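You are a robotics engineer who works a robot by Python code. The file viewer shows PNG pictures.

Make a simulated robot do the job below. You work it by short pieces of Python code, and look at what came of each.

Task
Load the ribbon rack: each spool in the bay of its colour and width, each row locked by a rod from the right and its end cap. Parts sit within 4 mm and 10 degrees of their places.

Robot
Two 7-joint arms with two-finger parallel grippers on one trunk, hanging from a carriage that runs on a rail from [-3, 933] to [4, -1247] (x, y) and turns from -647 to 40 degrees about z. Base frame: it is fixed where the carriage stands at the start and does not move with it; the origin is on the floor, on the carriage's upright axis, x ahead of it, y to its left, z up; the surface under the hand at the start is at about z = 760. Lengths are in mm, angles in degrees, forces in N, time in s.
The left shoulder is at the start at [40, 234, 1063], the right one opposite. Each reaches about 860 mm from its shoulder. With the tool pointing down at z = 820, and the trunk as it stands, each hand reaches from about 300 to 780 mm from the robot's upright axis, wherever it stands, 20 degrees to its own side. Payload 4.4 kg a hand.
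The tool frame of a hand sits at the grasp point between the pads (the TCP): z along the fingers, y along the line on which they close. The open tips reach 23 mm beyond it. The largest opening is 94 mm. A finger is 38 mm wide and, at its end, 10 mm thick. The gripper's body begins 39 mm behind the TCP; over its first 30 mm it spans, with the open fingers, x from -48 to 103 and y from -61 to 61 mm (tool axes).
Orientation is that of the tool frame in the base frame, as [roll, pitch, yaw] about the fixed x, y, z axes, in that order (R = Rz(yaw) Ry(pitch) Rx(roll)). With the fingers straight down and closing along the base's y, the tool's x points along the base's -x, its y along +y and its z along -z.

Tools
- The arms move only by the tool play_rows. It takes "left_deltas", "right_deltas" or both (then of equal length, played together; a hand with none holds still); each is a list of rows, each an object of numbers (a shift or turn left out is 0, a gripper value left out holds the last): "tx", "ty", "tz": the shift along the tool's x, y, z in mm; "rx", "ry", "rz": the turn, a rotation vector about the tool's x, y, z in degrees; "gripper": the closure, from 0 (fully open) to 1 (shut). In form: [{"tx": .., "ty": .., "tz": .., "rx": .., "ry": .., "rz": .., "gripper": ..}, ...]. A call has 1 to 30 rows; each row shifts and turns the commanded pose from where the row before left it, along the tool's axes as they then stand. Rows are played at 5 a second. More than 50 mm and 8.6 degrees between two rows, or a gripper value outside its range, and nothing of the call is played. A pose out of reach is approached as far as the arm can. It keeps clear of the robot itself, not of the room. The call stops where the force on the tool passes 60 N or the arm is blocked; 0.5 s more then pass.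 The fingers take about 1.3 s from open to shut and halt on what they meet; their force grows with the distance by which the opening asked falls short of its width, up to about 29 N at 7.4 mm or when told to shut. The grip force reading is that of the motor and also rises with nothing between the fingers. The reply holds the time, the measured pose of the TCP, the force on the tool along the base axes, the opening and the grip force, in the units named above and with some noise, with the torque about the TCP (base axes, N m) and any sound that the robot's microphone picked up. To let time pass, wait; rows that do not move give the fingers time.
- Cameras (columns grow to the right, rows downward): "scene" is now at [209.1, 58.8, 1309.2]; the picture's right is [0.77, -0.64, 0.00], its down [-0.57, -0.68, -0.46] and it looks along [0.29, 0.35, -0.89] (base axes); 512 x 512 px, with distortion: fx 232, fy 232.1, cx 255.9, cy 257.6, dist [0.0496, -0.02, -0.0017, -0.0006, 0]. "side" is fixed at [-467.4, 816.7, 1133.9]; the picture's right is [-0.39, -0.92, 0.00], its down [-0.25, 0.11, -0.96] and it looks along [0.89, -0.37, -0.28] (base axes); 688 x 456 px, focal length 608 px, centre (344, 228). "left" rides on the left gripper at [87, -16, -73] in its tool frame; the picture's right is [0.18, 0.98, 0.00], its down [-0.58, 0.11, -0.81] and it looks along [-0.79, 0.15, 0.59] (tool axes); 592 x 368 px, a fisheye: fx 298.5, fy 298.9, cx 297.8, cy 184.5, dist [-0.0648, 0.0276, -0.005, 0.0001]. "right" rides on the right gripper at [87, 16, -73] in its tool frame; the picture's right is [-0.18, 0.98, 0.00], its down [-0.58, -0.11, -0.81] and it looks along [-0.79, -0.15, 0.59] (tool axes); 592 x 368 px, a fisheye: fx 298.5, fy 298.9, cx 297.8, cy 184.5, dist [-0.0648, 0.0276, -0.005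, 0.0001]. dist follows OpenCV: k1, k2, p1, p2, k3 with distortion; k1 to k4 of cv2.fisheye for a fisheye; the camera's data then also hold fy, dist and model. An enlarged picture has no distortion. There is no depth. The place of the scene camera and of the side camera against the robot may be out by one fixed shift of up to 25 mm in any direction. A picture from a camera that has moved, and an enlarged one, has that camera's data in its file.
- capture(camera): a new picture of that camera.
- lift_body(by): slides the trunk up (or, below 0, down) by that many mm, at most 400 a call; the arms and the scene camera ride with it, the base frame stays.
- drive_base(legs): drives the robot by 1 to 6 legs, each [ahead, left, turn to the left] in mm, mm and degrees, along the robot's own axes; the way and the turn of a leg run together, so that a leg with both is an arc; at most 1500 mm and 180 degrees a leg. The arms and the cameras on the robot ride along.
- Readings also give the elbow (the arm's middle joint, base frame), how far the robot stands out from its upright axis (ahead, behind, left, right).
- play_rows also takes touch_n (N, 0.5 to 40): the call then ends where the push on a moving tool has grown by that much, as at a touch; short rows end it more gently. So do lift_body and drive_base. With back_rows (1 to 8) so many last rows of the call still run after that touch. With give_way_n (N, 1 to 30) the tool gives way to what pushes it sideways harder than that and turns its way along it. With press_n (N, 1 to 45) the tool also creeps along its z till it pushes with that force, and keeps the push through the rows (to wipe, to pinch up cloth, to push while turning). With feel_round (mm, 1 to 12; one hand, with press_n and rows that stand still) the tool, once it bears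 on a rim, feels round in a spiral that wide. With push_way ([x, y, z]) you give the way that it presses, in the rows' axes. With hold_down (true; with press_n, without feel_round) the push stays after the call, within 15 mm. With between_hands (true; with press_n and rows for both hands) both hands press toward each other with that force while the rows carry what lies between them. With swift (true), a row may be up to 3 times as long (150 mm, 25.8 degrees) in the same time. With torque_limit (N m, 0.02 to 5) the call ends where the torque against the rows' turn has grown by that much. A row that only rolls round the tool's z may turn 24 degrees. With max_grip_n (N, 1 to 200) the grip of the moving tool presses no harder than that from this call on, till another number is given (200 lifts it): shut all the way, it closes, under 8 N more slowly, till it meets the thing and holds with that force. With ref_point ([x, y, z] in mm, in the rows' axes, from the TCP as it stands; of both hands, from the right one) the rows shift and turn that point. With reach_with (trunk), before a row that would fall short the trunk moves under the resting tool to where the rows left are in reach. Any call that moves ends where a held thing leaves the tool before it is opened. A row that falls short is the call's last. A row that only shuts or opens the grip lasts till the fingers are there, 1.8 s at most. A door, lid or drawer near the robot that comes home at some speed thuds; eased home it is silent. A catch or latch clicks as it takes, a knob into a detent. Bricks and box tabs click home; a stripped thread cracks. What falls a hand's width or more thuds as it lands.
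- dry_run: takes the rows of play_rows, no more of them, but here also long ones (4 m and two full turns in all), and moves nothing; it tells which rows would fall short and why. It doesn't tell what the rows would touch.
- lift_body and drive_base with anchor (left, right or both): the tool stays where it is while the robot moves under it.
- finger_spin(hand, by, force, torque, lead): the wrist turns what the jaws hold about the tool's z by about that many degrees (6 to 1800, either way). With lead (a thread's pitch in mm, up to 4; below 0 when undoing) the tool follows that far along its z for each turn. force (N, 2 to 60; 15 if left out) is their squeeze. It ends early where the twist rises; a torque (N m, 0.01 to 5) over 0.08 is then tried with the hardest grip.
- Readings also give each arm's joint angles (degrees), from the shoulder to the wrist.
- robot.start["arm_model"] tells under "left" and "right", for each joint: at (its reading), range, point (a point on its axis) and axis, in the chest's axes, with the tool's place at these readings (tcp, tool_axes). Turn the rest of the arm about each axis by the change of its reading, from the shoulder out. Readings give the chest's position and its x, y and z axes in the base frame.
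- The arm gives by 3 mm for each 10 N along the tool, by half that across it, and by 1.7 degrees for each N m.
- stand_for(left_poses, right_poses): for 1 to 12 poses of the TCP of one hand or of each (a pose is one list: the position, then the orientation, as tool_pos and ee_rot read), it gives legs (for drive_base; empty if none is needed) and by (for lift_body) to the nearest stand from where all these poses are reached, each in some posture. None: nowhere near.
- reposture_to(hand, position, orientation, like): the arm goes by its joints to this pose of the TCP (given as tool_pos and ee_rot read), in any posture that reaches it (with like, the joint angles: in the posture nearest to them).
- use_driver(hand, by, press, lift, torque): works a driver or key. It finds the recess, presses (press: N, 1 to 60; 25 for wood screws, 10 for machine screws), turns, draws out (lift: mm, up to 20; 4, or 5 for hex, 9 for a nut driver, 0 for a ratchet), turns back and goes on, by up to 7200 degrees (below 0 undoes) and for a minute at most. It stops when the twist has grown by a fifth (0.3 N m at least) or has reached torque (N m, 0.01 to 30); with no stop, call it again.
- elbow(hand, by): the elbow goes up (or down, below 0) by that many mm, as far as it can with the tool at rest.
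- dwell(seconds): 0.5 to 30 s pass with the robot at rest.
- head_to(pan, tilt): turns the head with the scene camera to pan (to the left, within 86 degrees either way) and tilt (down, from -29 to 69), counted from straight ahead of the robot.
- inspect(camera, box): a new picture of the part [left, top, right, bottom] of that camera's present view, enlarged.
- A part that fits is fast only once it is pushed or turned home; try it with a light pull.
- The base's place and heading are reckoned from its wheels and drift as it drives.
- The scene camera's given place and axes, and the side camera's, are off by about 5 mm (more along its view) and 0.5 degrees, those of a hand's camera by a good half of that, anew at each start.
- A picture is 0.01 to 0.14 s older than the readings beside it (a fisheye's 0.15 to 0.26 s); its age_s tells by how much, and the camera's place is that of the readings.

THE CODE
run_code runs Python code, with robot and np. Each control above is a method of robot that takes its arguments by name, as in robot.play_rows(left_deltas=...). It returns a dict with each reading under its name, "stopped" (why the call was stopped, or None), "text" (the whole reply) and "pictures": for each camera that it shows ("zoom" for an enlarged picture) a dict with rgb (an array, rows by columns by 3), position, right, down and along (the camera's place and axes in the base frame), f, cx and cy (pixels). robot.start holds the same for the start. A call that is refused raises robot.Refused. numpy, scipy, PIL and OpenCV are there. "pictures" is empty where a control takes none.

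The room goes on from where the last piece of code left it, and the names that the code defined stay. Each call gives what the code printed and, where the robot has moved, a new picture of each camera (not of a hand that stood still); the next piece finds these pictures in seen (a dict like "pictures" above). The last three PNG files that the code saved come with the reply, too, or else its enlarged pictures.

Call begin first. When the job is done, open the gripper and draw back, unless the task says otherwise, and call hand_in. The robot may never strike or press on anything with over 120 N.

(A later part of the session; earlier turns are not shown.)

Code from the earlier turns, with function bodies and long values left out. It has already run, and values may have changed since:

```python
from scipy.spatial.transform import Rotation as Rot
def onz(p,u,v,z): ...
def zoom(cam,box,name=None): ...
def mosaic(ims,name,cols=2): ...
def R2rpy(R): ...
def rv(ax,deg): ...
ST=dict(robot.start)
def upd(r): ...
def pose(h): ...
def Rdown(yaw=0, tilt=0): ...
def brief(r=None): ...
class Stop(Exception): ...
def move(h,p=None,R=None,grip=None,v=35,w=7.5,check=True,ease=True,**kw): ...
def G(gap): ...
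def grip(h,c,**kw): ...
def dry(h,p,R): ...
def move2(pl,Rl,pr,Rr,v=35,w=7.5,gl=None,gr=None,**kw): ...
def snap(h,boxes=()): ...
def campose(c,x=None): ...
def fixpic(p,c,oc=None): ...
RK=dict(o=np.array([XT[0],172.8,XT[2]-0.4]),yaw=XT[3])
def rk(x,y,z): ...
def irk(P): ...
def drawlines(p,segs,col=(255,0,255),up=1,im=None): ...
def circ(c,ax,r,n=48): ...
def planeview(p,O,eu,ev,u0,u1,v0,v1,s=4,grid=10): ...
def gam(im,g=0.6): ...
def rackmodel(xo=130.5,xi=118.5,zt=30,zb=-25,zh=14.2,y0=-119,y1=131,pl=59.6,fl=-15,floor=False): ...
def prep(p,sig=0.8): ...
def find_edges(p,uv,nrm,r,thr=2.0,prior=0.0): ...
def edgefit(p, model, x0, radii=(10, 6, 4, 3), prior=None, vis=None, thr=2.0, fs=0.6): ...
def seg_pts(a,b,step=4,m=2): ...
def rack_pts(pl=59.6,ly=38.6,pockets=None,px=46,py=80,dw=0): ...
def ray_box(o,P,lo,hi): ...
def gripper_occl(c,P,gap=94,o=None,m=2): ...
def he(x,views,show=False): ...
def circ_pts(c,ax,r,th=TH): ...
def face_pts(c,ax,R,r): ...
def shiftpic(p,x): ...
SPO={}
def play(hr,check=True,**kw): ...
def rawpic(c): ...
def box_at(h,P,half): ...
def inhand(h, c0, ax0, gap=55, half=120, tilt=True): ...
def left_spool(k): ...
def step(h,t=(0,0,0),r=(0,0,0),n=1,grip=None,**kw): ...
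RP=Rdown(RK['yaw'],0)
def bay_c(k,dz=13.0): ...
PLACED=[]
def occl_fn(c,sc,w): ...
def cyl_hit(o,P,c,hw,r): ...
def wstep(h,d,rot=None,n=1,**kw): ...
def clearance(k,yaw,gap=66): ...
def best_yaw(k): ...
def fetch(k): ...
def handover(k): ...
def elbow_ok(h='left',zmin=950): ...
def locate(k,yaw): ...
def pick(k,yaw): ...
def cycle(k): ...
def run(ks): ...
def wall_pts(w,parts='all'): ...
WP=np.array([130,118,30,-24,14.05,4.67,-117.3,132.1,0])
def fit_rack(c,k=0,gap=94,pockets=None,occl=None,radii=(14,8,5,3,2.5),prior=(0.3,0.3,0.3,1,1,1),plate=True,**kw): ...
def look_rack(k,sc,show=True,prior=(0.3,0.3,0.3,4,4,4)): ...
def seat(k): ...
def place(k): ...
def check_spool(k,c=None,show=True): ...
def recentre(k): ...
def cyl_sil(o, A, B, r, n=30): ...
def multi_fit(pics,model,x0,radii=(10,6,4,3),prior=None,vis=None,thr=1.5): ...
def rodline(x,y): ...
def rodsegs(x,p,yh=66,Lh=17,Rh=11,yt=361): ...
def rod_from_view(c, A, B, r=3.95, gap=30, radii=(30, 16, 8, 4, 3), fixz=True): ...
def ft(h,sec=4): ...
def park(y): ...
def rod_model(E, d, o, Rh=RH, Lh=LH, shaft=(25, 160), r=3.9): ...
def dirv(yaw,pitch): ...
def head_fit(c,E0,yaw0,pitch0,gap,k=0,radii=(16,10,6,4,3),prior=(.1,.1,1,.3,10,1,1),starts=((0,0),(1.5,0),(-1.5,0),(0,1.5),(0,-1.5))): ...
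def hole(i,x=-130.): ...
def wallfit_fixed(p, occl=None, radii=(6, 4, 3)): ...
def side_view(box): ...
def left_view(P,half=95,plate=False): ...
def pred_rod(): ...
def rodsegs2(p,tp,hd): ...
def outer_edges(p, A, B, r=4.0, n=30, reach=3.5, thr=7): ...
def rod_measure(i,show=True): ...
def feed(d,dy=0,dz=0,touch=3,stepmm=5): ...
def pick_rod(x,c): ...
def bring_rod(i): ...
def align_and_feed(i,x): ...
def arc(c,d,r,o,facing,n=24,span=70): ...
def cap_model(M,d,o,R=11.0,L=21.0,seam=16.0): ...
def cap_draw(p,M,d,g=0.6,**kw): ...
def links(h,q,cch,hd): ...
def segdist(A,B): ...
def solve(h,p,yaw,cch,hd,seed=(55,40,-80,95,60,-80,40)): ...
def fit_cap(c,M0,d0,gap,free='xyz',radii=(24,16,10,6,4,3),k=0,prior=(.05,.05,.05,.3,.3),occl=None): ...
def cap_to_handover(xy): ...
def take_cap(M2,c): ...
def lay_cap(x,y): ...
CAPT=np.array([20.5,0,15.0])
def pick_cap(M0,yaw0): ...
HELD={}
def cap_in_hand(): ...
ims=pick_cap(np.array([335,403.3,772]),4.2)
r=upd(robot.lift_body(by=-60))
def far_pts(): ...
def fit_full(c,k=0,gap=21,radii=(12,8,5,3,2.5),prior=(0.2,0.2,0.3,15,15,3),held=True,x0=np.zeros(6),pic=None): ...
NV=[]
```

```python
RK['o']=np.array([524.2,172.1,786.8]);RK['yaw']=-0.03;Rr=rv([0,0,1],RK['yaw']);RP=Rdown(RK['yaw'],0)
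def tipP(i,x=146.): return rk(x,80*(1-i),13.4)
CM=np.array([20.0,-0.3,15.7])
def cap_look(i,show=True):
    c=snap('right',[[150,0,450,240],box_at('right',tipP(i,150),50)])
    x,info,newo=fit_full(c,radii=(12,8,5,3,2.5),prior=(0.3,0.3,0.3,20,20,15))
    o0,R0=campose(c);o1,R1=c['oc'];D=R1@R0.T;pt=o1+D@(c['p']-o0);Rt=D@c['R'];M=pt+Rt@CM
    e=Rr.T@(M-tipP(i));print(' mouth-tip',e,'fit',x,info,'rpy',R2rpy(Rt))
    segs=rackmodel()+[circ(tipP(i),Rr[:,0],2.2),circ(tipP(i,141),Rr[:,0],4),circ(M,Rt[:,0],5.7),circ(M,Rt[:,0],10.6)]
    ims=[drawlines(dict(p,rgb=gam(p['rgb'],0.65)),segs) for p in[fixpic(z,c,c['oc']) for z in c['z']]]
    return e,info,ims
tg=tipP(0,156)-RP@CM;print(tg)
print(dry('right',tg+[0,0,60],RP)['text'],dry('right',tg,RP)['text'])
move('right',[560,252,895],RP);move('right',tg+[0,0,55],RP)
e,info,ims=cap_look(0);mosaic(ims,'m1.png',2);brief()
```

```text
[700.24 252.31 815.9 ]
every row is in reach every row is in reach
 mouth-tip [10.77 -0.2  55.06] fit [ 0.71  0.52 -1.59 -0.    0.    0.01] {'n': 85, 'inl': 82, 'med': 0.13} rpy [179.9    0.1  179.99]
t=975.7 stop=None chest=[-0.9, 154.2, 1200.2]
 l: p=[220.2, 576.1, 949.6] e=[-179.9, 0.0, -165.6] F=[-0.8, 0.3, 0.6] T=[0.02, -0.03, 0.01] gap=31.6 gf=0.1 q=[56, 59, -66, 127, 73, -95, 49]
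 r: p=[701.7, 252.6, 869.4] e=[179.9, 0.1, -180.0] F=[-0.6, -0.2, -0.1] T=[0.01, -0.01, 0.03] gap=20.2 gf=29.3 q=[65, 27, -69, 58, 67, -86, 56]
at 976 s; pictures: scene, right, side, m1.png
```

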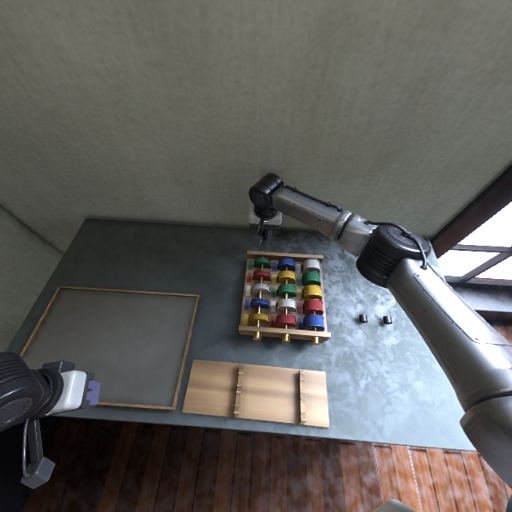

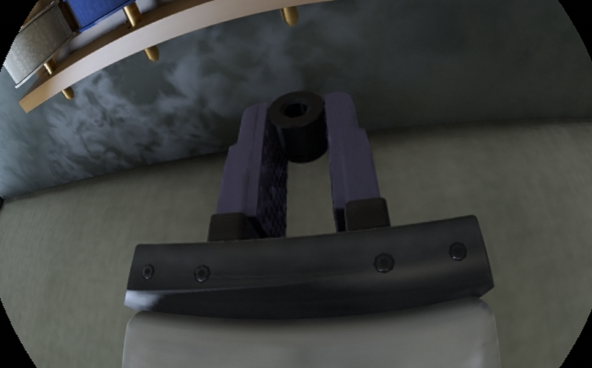

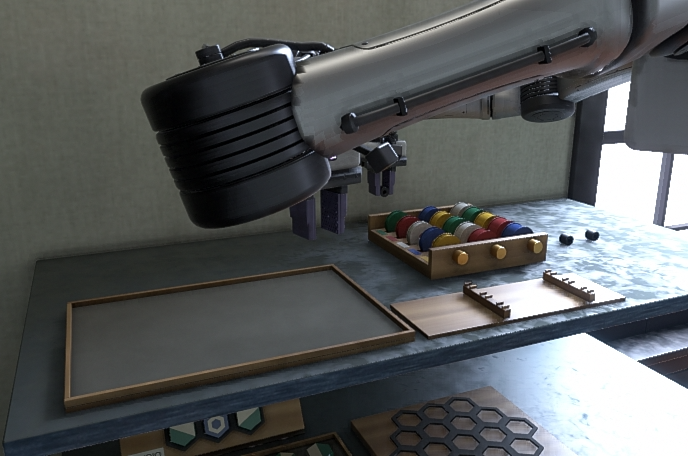

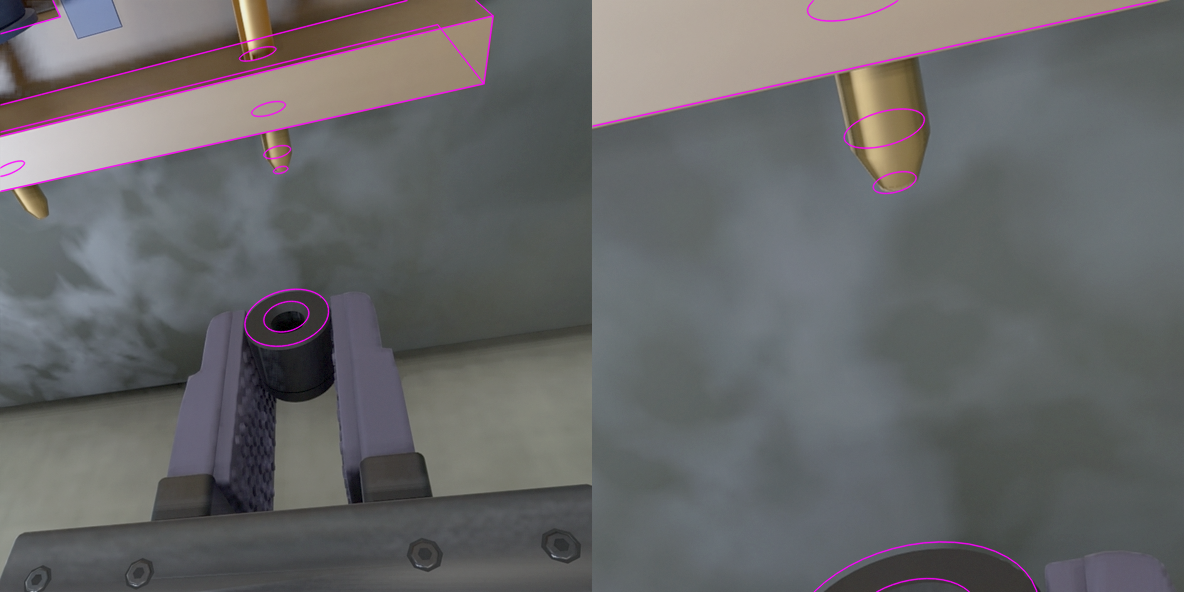

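```python
def back_head(i):
    y=hole(i)[1];p=pose('left')[0]
    if p[2]<860: wstep('left',[-8,0,0]);wstep('left',[0,0,55],n=2)
    move('left',[345,y,865],RP,grip=1.0)
    move('left',[350,y,811],RP,v=20)
    r=wstep('left',[13,0,0],n=13,touch_n=2,check=False)
    print('left at',pose('left')[0],'touch' if r['stopped'] else 'free',ST['left_force'])
print(dry('left',[345,252,865],RP)['text'])
move('left',[300,400,900],RP)
back_head(0)
wstep('right',[-2,-e[1],-e[2]],n=4)
e,info,ims=cap_look(0)
mosaic(ims+[zoom('side',[420,205,520,290]),zoom('left',[200,40,400,240])],'m1.png',2);brief()
```

```text
every row is in reach
   >> stopped in row 9 (left hand): the force on the tool changed by as much as was asked; the commanded pose now lies on the row's line, as far along as the tool got
left at [358.9 251.7 810.2] touch [0.7, -0.5, 0.0]
 mouth-tip [ 8.24 -0.14  0.33] fit [ 0.35  0.35 -0.47  0.    0.   -0.02] {'n': 76, 'inl': 76, 'med': 0.18} rpy [ 179.9     0.1  -179.98]
t=985.1 stop=None chest=[-0.9, 152.5, 1200.2]
 l: p=[359.2, 251.6, 810.3] e=[179.8, -0.1, 179.6] F=[-0.2, 0.0, -0.6] T=[-0.01, 0.02, -0.03] gap=0.0 gf=22.8 q=[53, 5, -89, 98, 54, -93, 62]
 r: p=[698.8, 252.5, 815.8] e=[179.9, 0.1, -180.0] F=[0.6, -0.6, -0.2] T=[0.01, -0.03, 0.0] gap=20.2 gf=28.4 q=[62, 24, -69, 52, 65, -81, 54]
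at 985 s; pictures: scene, right, left, side, m1.png
```

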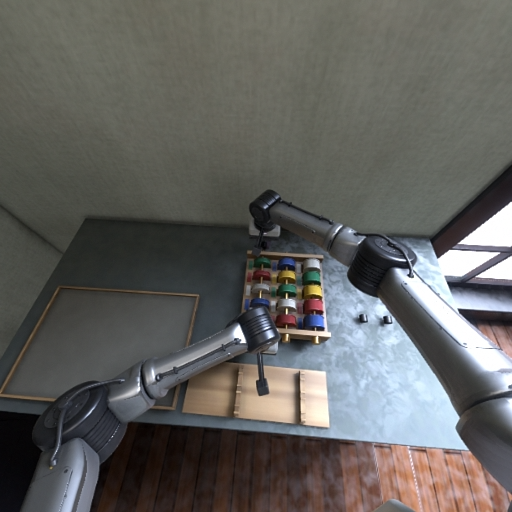

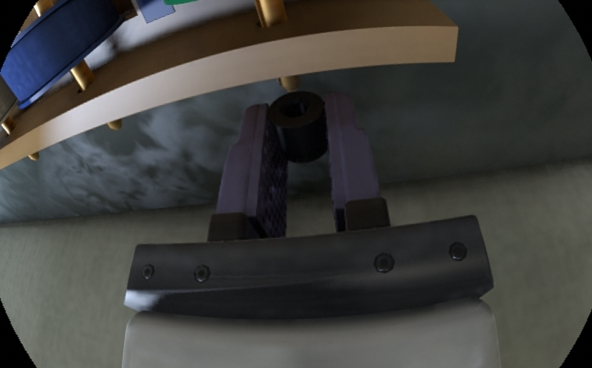

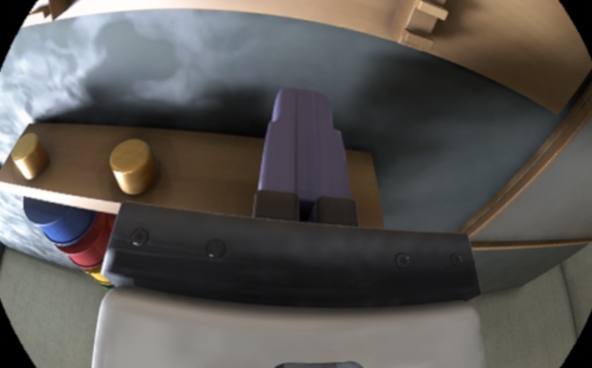

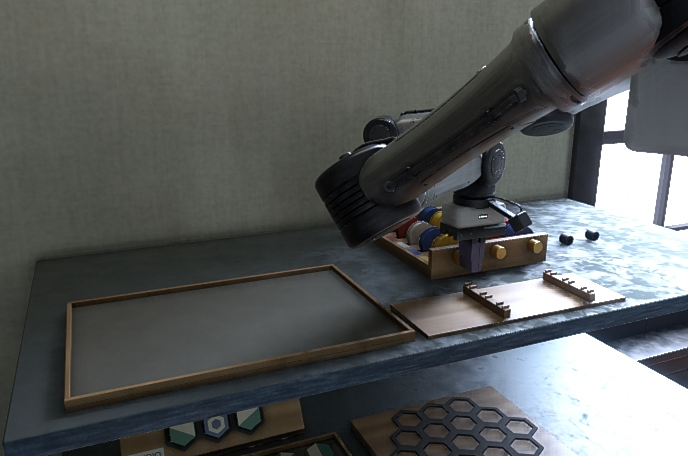

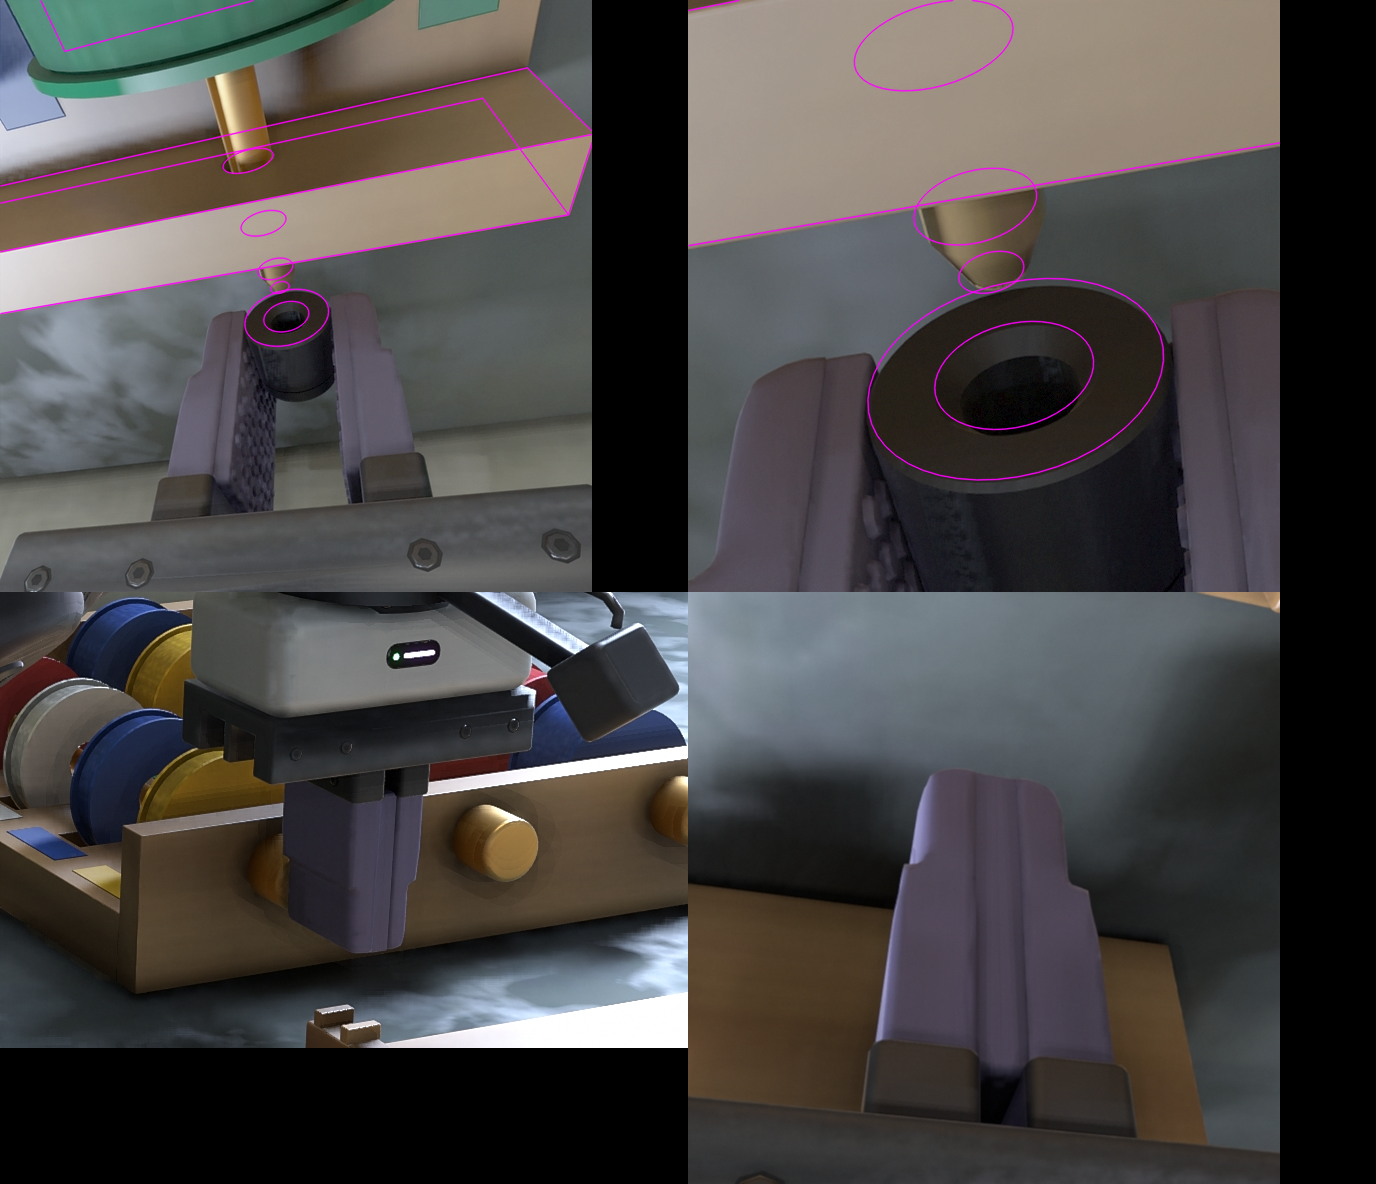

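```python
def mf():
    upd(robot.dwell(seconds=0.8));return np.array(ST['right_mean force']),np.array(ST['left_mean force'])
wstep('right',[-4,0.4,-0.6],n=2)
tot=4
for d in[4,3,3,3,2,2]:
    r=wstep('right',[-d,0,0],n=int(d),touch_n=4,check=False);tot+=d
    fr,fl=mf();print(tot,'x',pose('right')[0],'Fr',fr,'Fl',fl,'T',ST['right_ft_torque'])
    if r['stopped']: break
e,info,ims=cap_look(0);mosaic(ims,'m1.png',2)
```

```text
8 x [691.7 252.5 814. ] Fr [ 0.19  0.1  -0.21] Fl [0.09 0.17 0.35] T [-0.01, 0.01, 0.02]
11 x [688.8 252.2 813.7] Fr [-0.35  0.01  0.09] Fl [-0.15  0.33 -0.06] T [0.01, 0.0, -0.04]
14 x [686.  252.1 815.7] Fr [0.23 0.35 0.67] Fl [-0.28 -0.29  0.23] T [-0.01, 0.0, 0.0]
17 x [683.5 251.6 814.5] Fr [0.3  0.1  2.29] Fl [-0.32  0.29  0.41] T [0.01, 0.05, 0.01]
19 x [680.8 253.4 815.2] Fr [0.27 0.27 0.64] Fl [ 0.   -0.02  0.39] T [0.02, 0.01, -0.02]
21 x [679.7 253.6 814.5] Fr [-0.11  0.18 -0.19] Fl [-0.24 -0.01  0.05] T [0.01, -0.04, 0.02]
 mouth-tip [-11.93  -0.02  -0.69] fit [ 1.41  1.32 -0.75 -0.02 -0.01  0.01] {'n': 103, 'inl': 95, 'med': 0.16} rpy [179.88   0.09 179.99]
at 997 s; pictures: scene, right, side, m1.png
```

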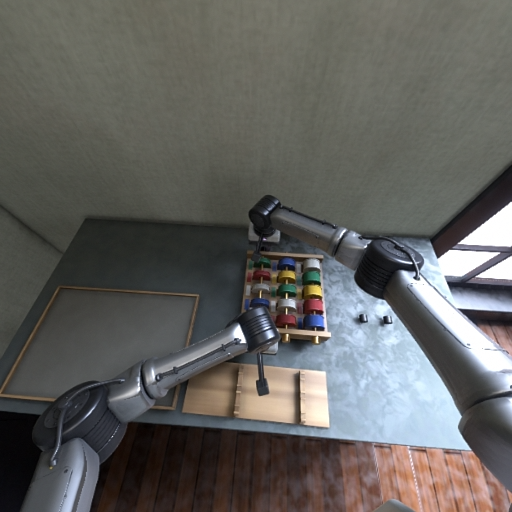

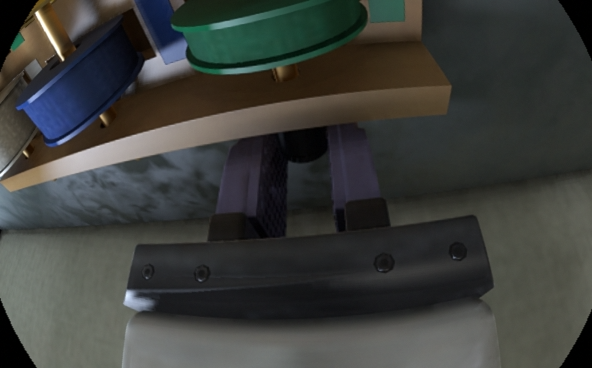

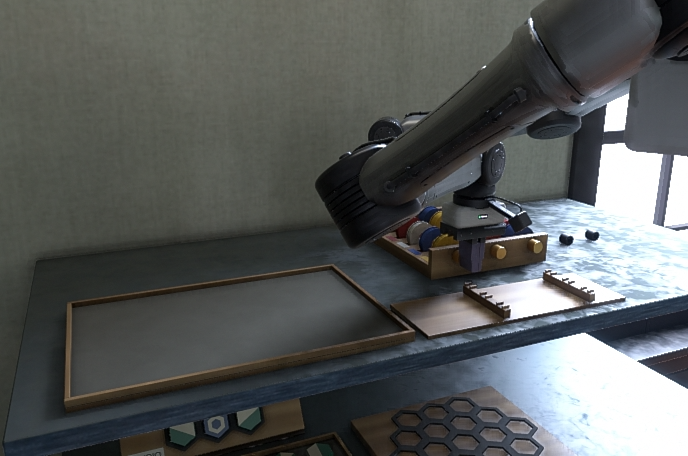

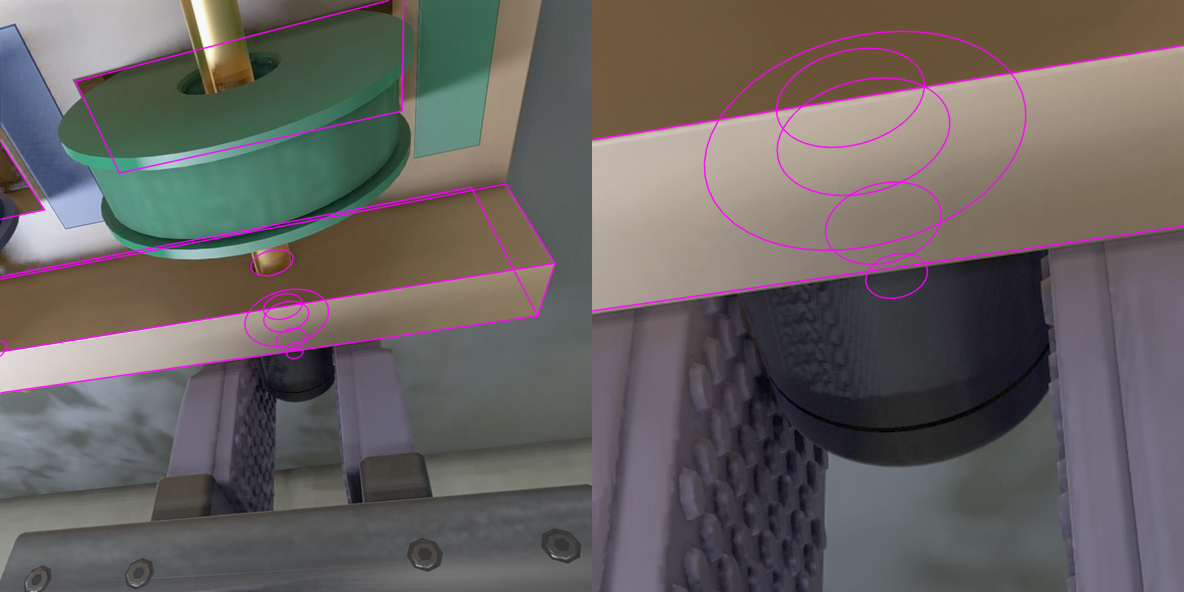

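```python
wstep('right',[0,0,0.2])
for k_ in range(8):
    r=wstep('right',[-1,0,0],n=1,check=False);tot+=1
    fr,fl=mf();print(tot,'x',pose('right')[0],'Fr',fr,'Fl',fl,'T',ST['right_ft_torque'])
    if fr[0]>4: break
e,info,ims=cap_look(0);mosaic(ims,'m1.png',2)
```

```text
22 x [676.7 251.7 814.3] Fr [ 0.03  0.16 -0.16] Fl [-0.46 -0.13  0.08] T [0.0, -0.04, 0.01]
23 x [676.6 251.8 814.3] Fr [ 0.08 -0.26 -0.02] Fl [ 0.01 -0.33 -0.17] T [-0.01, -0.03, -0.02]
24 x [675.9 252.8 814.7] Fr [-0.22 -0.15 -0.06] Fl [-0.13  0.4   0.29] T [0.0, 0.01, -0.01]
   >> heard: snap
25 x [675.6 252.6 815.2] Fr [2.13 0.14 0.66] Fl [-1.48  0.15  0.6 ] T [0.04, 0.12, -0.04]
26 x [675.6 252.6 815.1] Fr [3.12 0.05 1.73] Fl [-2.67 -0.04  0.35] T [-0.03, 0.13, -0.04]
27 x [675.6 252.6 815.1] Fr [5.86 0.79 0.23] Fl [-3.6  -0.38  0.48] T [0.02, 0.16, -0.02]
 mouth-tip [-15.76  -0.32  -0.3 ] fit [ 1.09  0.64 -0.47 -0.02 -0.    0.03] {'n': 99, 'inl': 91, 'med': 0.15} rpy [179.78  -0.1  179.97]
at 1005 s; pictures: scene, right, side, m1.png
```

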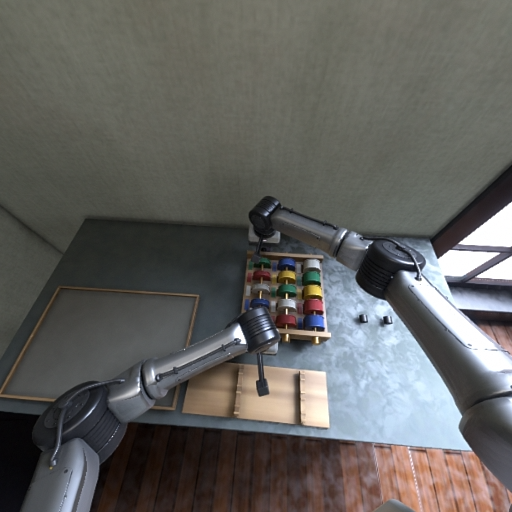

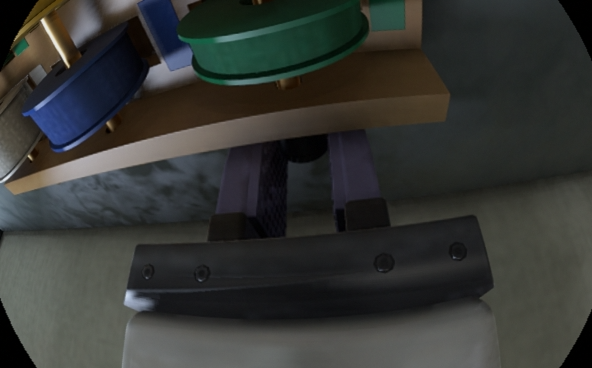

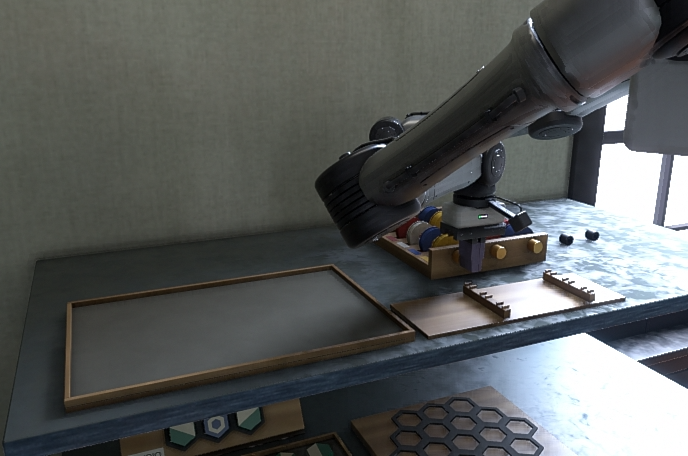

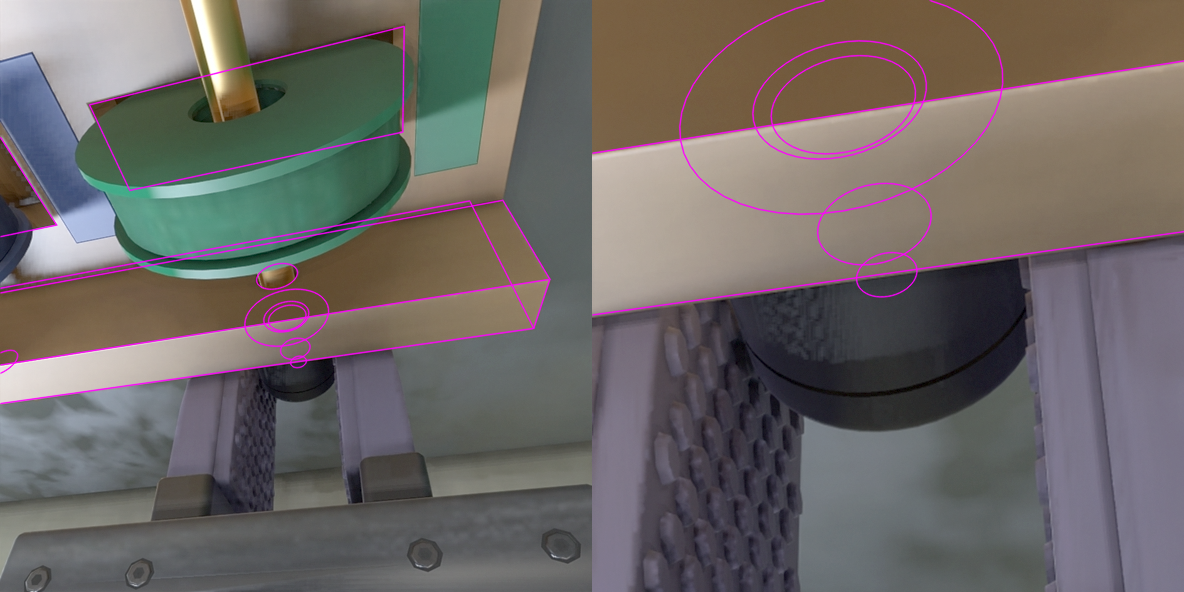

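```python
def pull_test():
    for k_ in range(9):
        wstep('right',[1,0,0],check=False);fr,fl=mf();print(' pull',k_+1,'x',pose('right')[0][0],'Fr',fr,'Fl',fl)
        if fr[0]<-2.2: break
    ok=fr[0]<-2.2
    if ok: wstep('right',[-1.0,0,0])
    return ok
ok=pull_test();print(ok)
```

```text
pull 1 x 675.6 Fr [3.03 0.25 1.54] Fl [-2.77 -0.17  0.73]
 pull 2 x 675.6 Fr [3.45 0.08 1.54] Fl [-2.77 -0.43  0.67]
 pull 3 x 675.7 Fr [ 0.63 -0.58  2.71] Fl [-1.18 -0.39  0.6 ]
 pull 4 x 676.0 Fr [-0.95 -0.94  3.03] Fl [-0.02 -0.01  0.2 ]
 pull 5 x 676.1 Fr [-4.08 -1.43  4.31] Fl [-0.02  0.09 -0.04]
True
at 1011 s; pictures: scene, side
```

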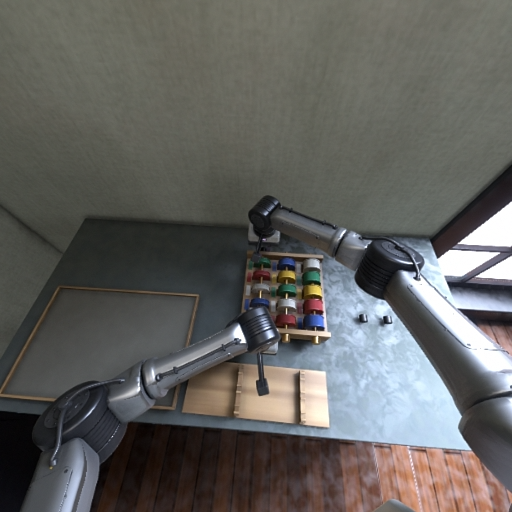

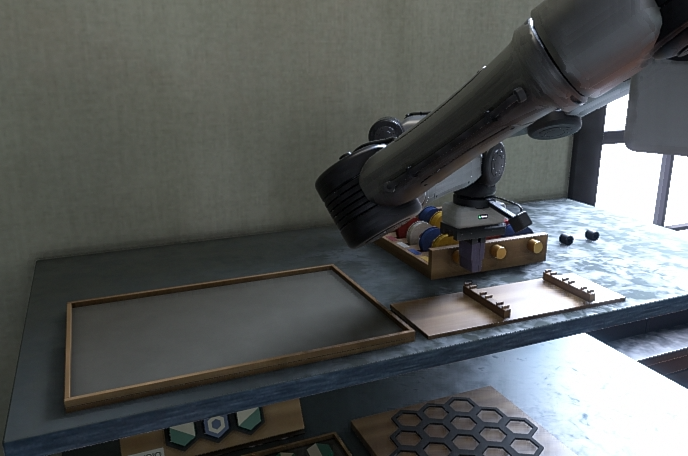

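```python
def release_cap(i):
    grip('right',G(36));wstep('right',[5,0,0]);wstep('right',[10,0,62],n=3)
    c=snap('right',[box_at('right',tipP(i,140),55)])
    wstep('right',[-20,0,20],n=2)
    return gam(c['z'][0]['rgb'],0.65)
im0=release_cap(0)
move('right',[560,60,900],RP);move('right',[460,-60,890],RP)
ims=pick_cap(np.array([458.6,-59.8,771]),0.3);mosaic([im0]+ims,'m1.png',3);brief()
```

```text
cap [459.14 -60.1  770.29] [ 1.   -0.    0.06] {'n': [88], 'inl': 80, 'med': 0.38}
gap 20.5 [0.5, 0.1, 0.1] [478.4 -58.  784. ]
held [19.96 -0.44 14.94] [-1.    0.01 -0.05] {'n': [63], 'inl': 59, 'med': 0.37}
t=1026.5 stop=None chest=[-0.9, 154.1, 1201.2]
 l: p=[359.1, 251.6, 810.3] e=[179.9, 0.0, 179.7] F=[0.4, 0.9, 0.4] T=[0.02, -0.02, 0.0] gap=0.0 gf=22.2 q=[53, 5, -89, 98, 54, -93, 62]
 r: p=[478.6, -59.1, 895.8] e=[-179.9, 0.0, 179.7] F=[0.2, -0.4, -0.6] T=[0.04, 0.02, -0.03] gap=20.5 gf=29.3 q=[40, 88, -67, 129, 71, -70, 74]
at 1026 s; pictures: scene, right, side, m1.png
```

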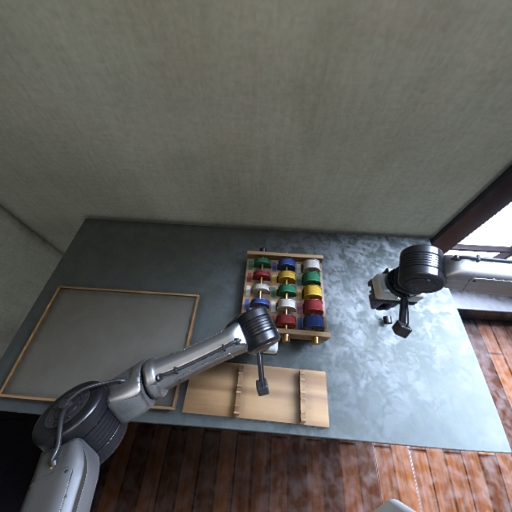

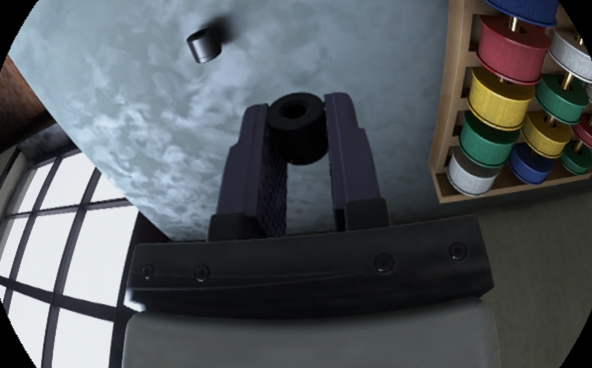

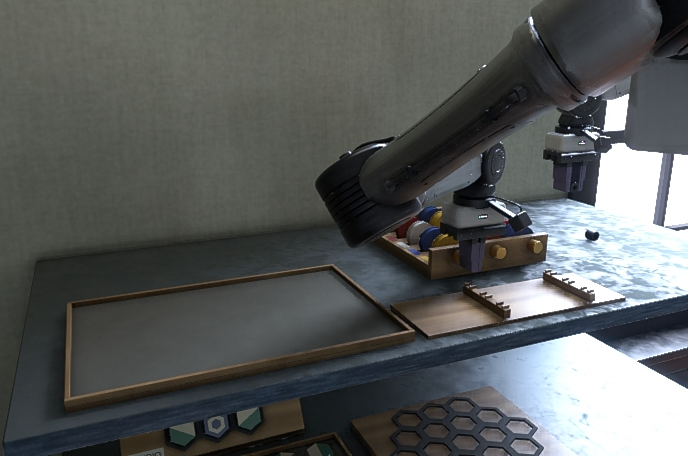

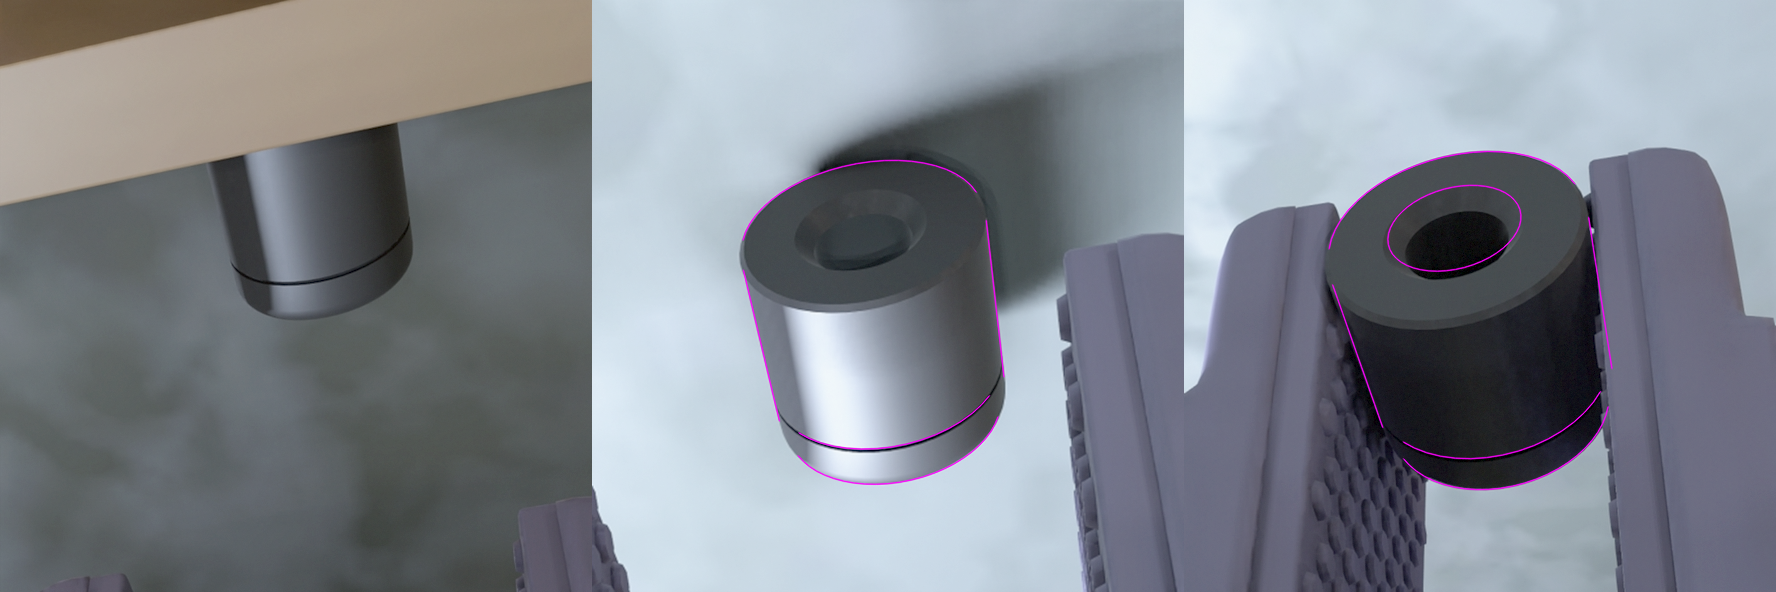

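```python
def cap_approach(i):
    global CM
    CM=HELD['M']+[0.67,0,-0.85]
    back_head(i)
    tg=tipP(i,156)-RP@CM
    move('right',[640,tg[1]-40,895],RP);move('right',tg+[0,0,55],RP)
    e,info,ims=cap_look(i)
    if np.abs(e-[10,0,55]).max()>5: mosaic(ims,'m1.png',2);raise Stop('odd')
    wstep('right',[8-e[0],-e[1],-e[2]],n=4)
    e,info,ims=cap_look(i);mosaic(ims,'m1.png',2)
    return e
e=cap_approach(1);brief()
```

```text
>> stopped in row 11 (left hand): the force on the tool changed by as much as was asked; the commanded pose now lies on the row's line, as far along as the tool got
left at [357.9 171.2 812.5] touch [-0.5, 0.2, 0.1]
 mouth-tip [11.14 -1.86 56.88] fit [ 1.01 -1.65 -0.93  0.    0.    0.1 ] {'n': 84, 'inl': 81, 'med': 0.15} rpy [-179.9   -0.1 -179.9]
 mouth-tip [ 6.68  1.32 -0.48] fit [ 0.16  0.   -0.47  0.    0.01  0.13] {'n': 62, 'inl': 62, 'med': 0.17} rpy [-179.89   -0.09 -179.93]
t=1039.6 stop=None chest=[-1.6, 153.7, 1198.7]
 l: p=[357.8, 171.2, 812.1] e=[179.9, 0.1, -179.9] F=[-0.4, 1.3, 0.2] T=[0.0, 0.0, 0.03] gap=0.0 gf=22.2 q=[52, -6, -90, 92, 52, -94, 67]
 r: p=[697.7, 173.9, 813.3] e=[-179.9, -0.1, -179.8] F=[-0.6, -0.5, -0.2] T=[0.02, 0.01, 0.03] gap=20.5 gf=28.6 q=[58, 36, -67, 64, 66, -81, 54]
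at 1040 s; pictures: scene, right, left, side, m1.png
```

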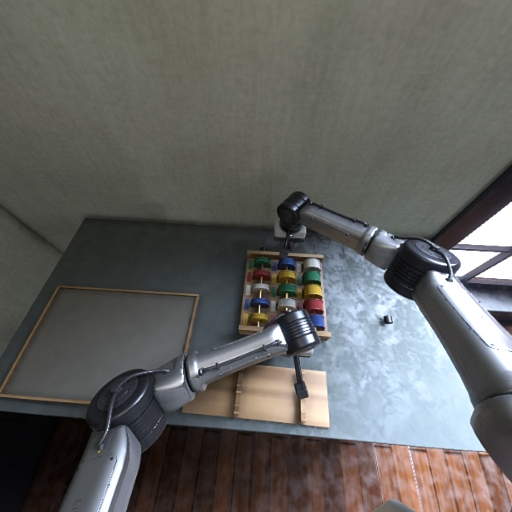

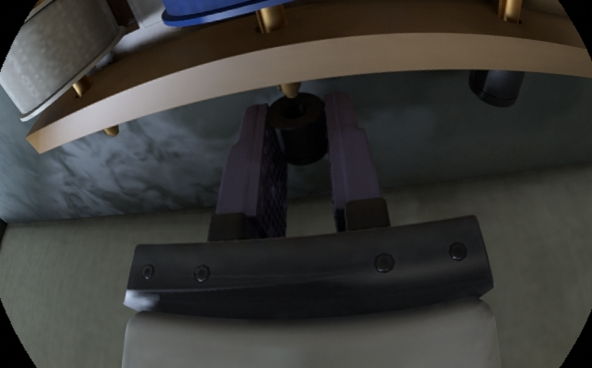

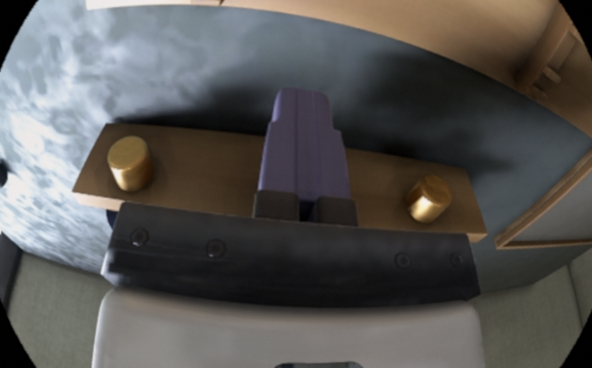

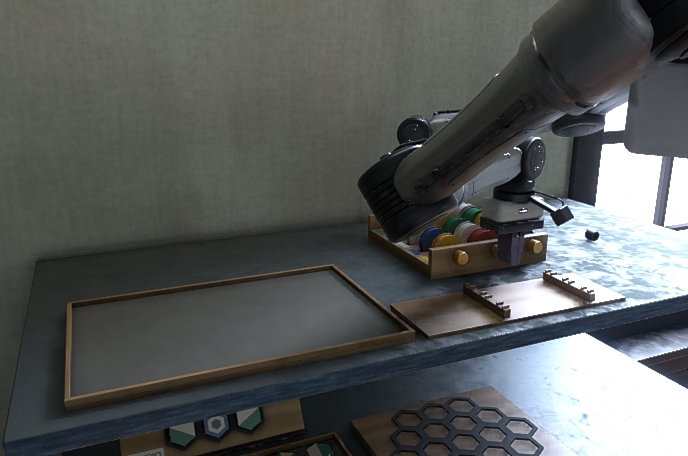

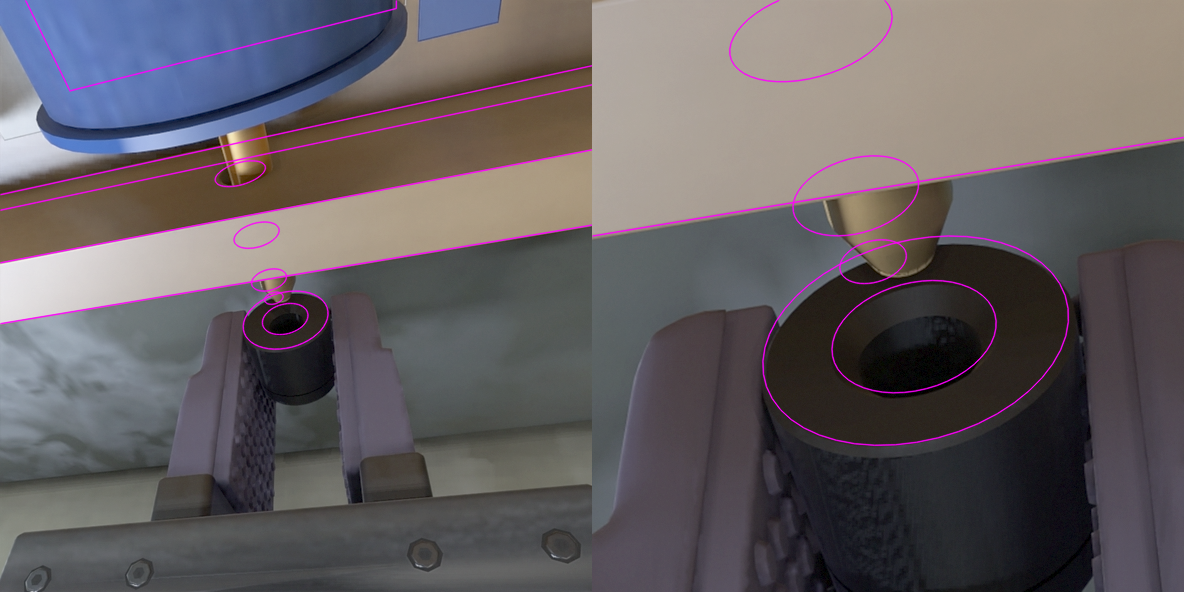

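```python
def cap_push(ex,dy,dz):
    wstep('right',[-3,dy,dz],n=2);rem=ex-3;snapped=False
    steps=[rem+2,3,3,3,2]+[1]*9
    for d in steps:
        r=wstep('right',[-d,0,0],n=max(1,int(round(d))),check=False,**(dict(touch_n=4) if d>1 else {}))
        snapped|='snap' in r['text']
        fr,fl=mf();snapped|='snap' in ST['text'];print('x',pose('right')[0],'Fr',fr,'Fl',fl,'snap' if snapped else '')
        if r['stopped'] or fr[0]>4 or (snapped and fr[0]>2): break
        corr=np.clip(fr[1:]*[0.15,0.25],-0.5,0.5)*(np.abs(fr[1:])>1.2)
        if corr.any(): wstep('right',[0,*corr])
    return snapped
sn=cap_push(e[0],0.6,0.3);e,info,ims=cap_look(1);mosaic(ims,'m1.png',2)
```

```text
x [690.1 175.1 812.9] Fr [-0.11 -0.32  0.23] Fl [ 0.22 -0.12 -0.03] 
x [688.7 173.6 813.4] Fr [-0.04  0.35  0.06] Fl [ 0.   -0.15  0.15] 
x [684.6 173.6 812.4] Fr [-0.04 -0.45 -0.27] Fl [ 0.01 -0.19 -0.26] 
x [681.1 175.1 813.9] Fr [-0.18  0.1  -0.46] Fl [-0.02 -0.19  0.09] 
x [680.1 174.  813.5] Fr [ 0.2  -0.1   0.27] Fl [0.11 0.17 0.28] 
x [679.8 173.6 813.9] Fr [ 0.22 -0.1   0.04] Fl [0.08 0.11 0.02] 
x [678.2 173.9 813.1] Fr [ 0.18 -0.19  0.04] Fl [-0.07 -0.04 -0.09] 
   >> heard: snap
x [676.2 174.4 813.3] Fr [-0.98  0.24 -0.1 ] Fl [ 0.18 -0.39 -0.07] snap
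x [676.2 174.4 813.3] Fr [ 0.3  -1.99  0.51] Fl [-0.28 -0.19 -0.39] snap
x [674.5 174.  814.3] Fr [ 2.76 -2.03  0.5 ] Fl [-1.99 -0.46 -0.08] snap
 mouth-tip [-15.59   0.69  -0.01] fit [-0.75  0.84  0.02 -0.01  0.    0.07] {'n': 92, 'inl': 87, 'med': 0.14} rpy [-179.81    0.   -179.97]
at 1057 s; pictures: scene, right, side, m1.png
```

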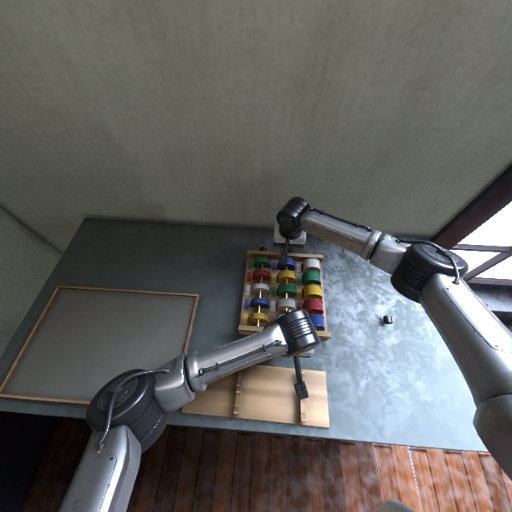

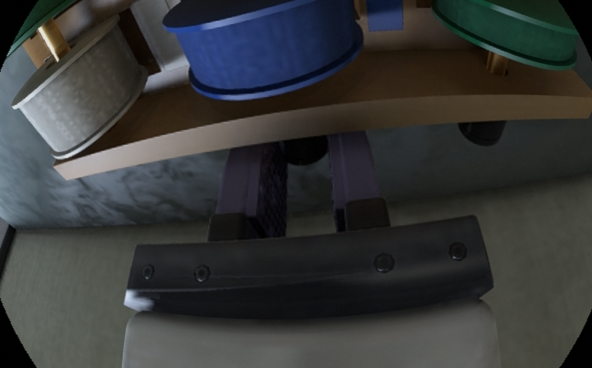

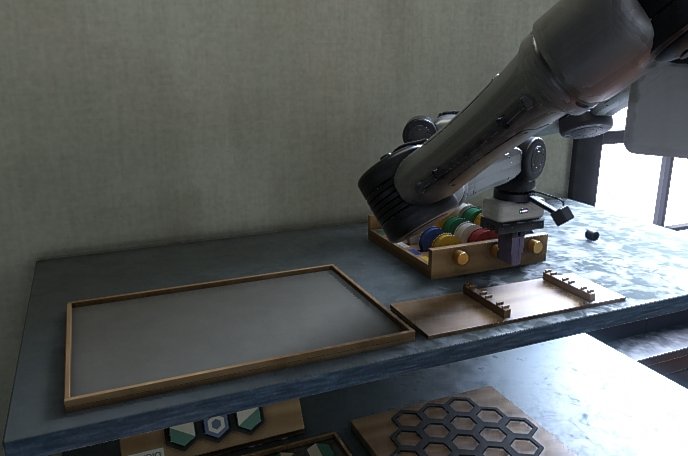

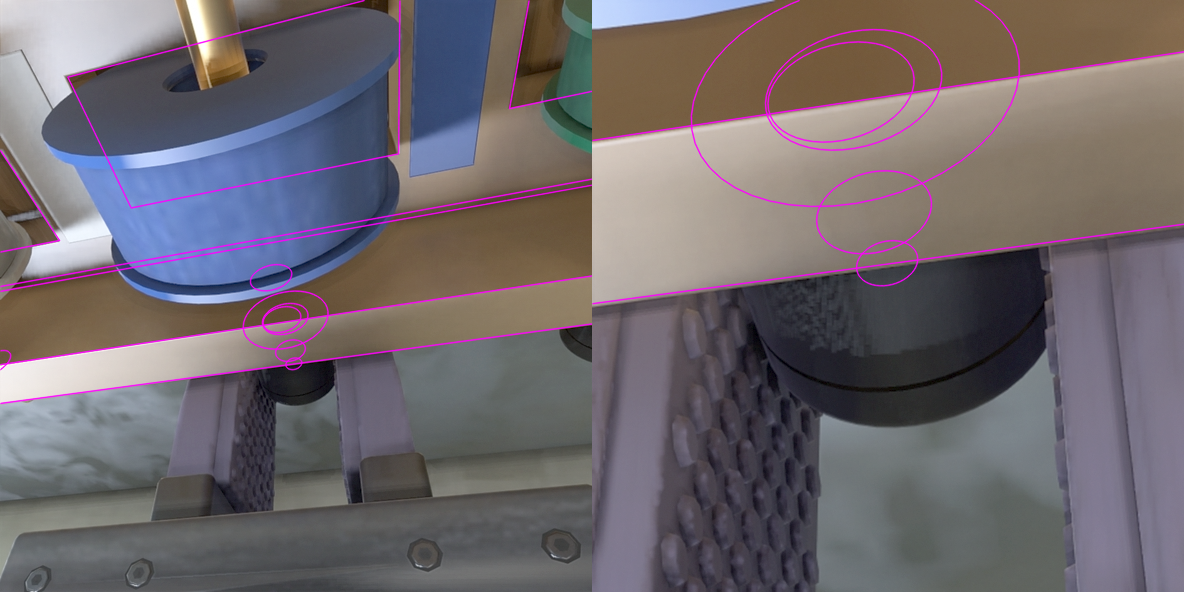

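```python
ok=pull_test();print(ok)
if ok:
    im0=release_cap(1)
    move('right',[560,0,900],RP);move('right',[460,-130,890],RP)
    ims=pick_cap(np.array([459.5,-130,771]),0.0);mosaic([im0]+ims,'m1.png',3)
brief()
```

```text
pull 1 x 674.6 Fr [ 0.64 -2.43  1.42] Fl [-1.42  0.13  0.3 ]
 pull 2 x 674.7 Fr [-1.13 -2.64  1.26] Fl [-0.22  0.08 -0.13]
 pull 3 x 674.9 Fr [-3.47 -2.98  1.59] Fl [-0.01 -0.01  0.05]
True
cap [ 459.56 -130.92  770.67] [1.   0.01 0.06] {'n': [88], 'inl': 82, 'med': 0.29}
gap 20.9 [-0.6, 0.9, -1.0] [ 478.9 -131.2  787.4]
held [20.68 -0.26 16.84] [-1.   -0.   -0.05] {'n': [63], 'inl': 57, 'med': 0.21}
t=1076.4 stop=None chest=[-0.5, 153.8, 1196.3]
 l: p=[357.6, 171.9, 812.2] e=[179.9, 0.1, -179.9] F=[-0.2, -0.1, -0.9] T=[0.01, 0.0, -0.02] gap=0.0 gf=22.8 q=[52, -6, -90, 92, 52, -94, 67]
 r: p=[479.3, -130.1, 896.7] e=[179.8, 0.2, -179.5] F=[-1.0, -0.2, 0.3] T=[0.01, -0.01, -0.03] gap=20.8 gf=28.9 q=[34, 99, -66, 127, 76, -60, 62]
at 1076 s; pictures: scene, right, side, m1.png
```

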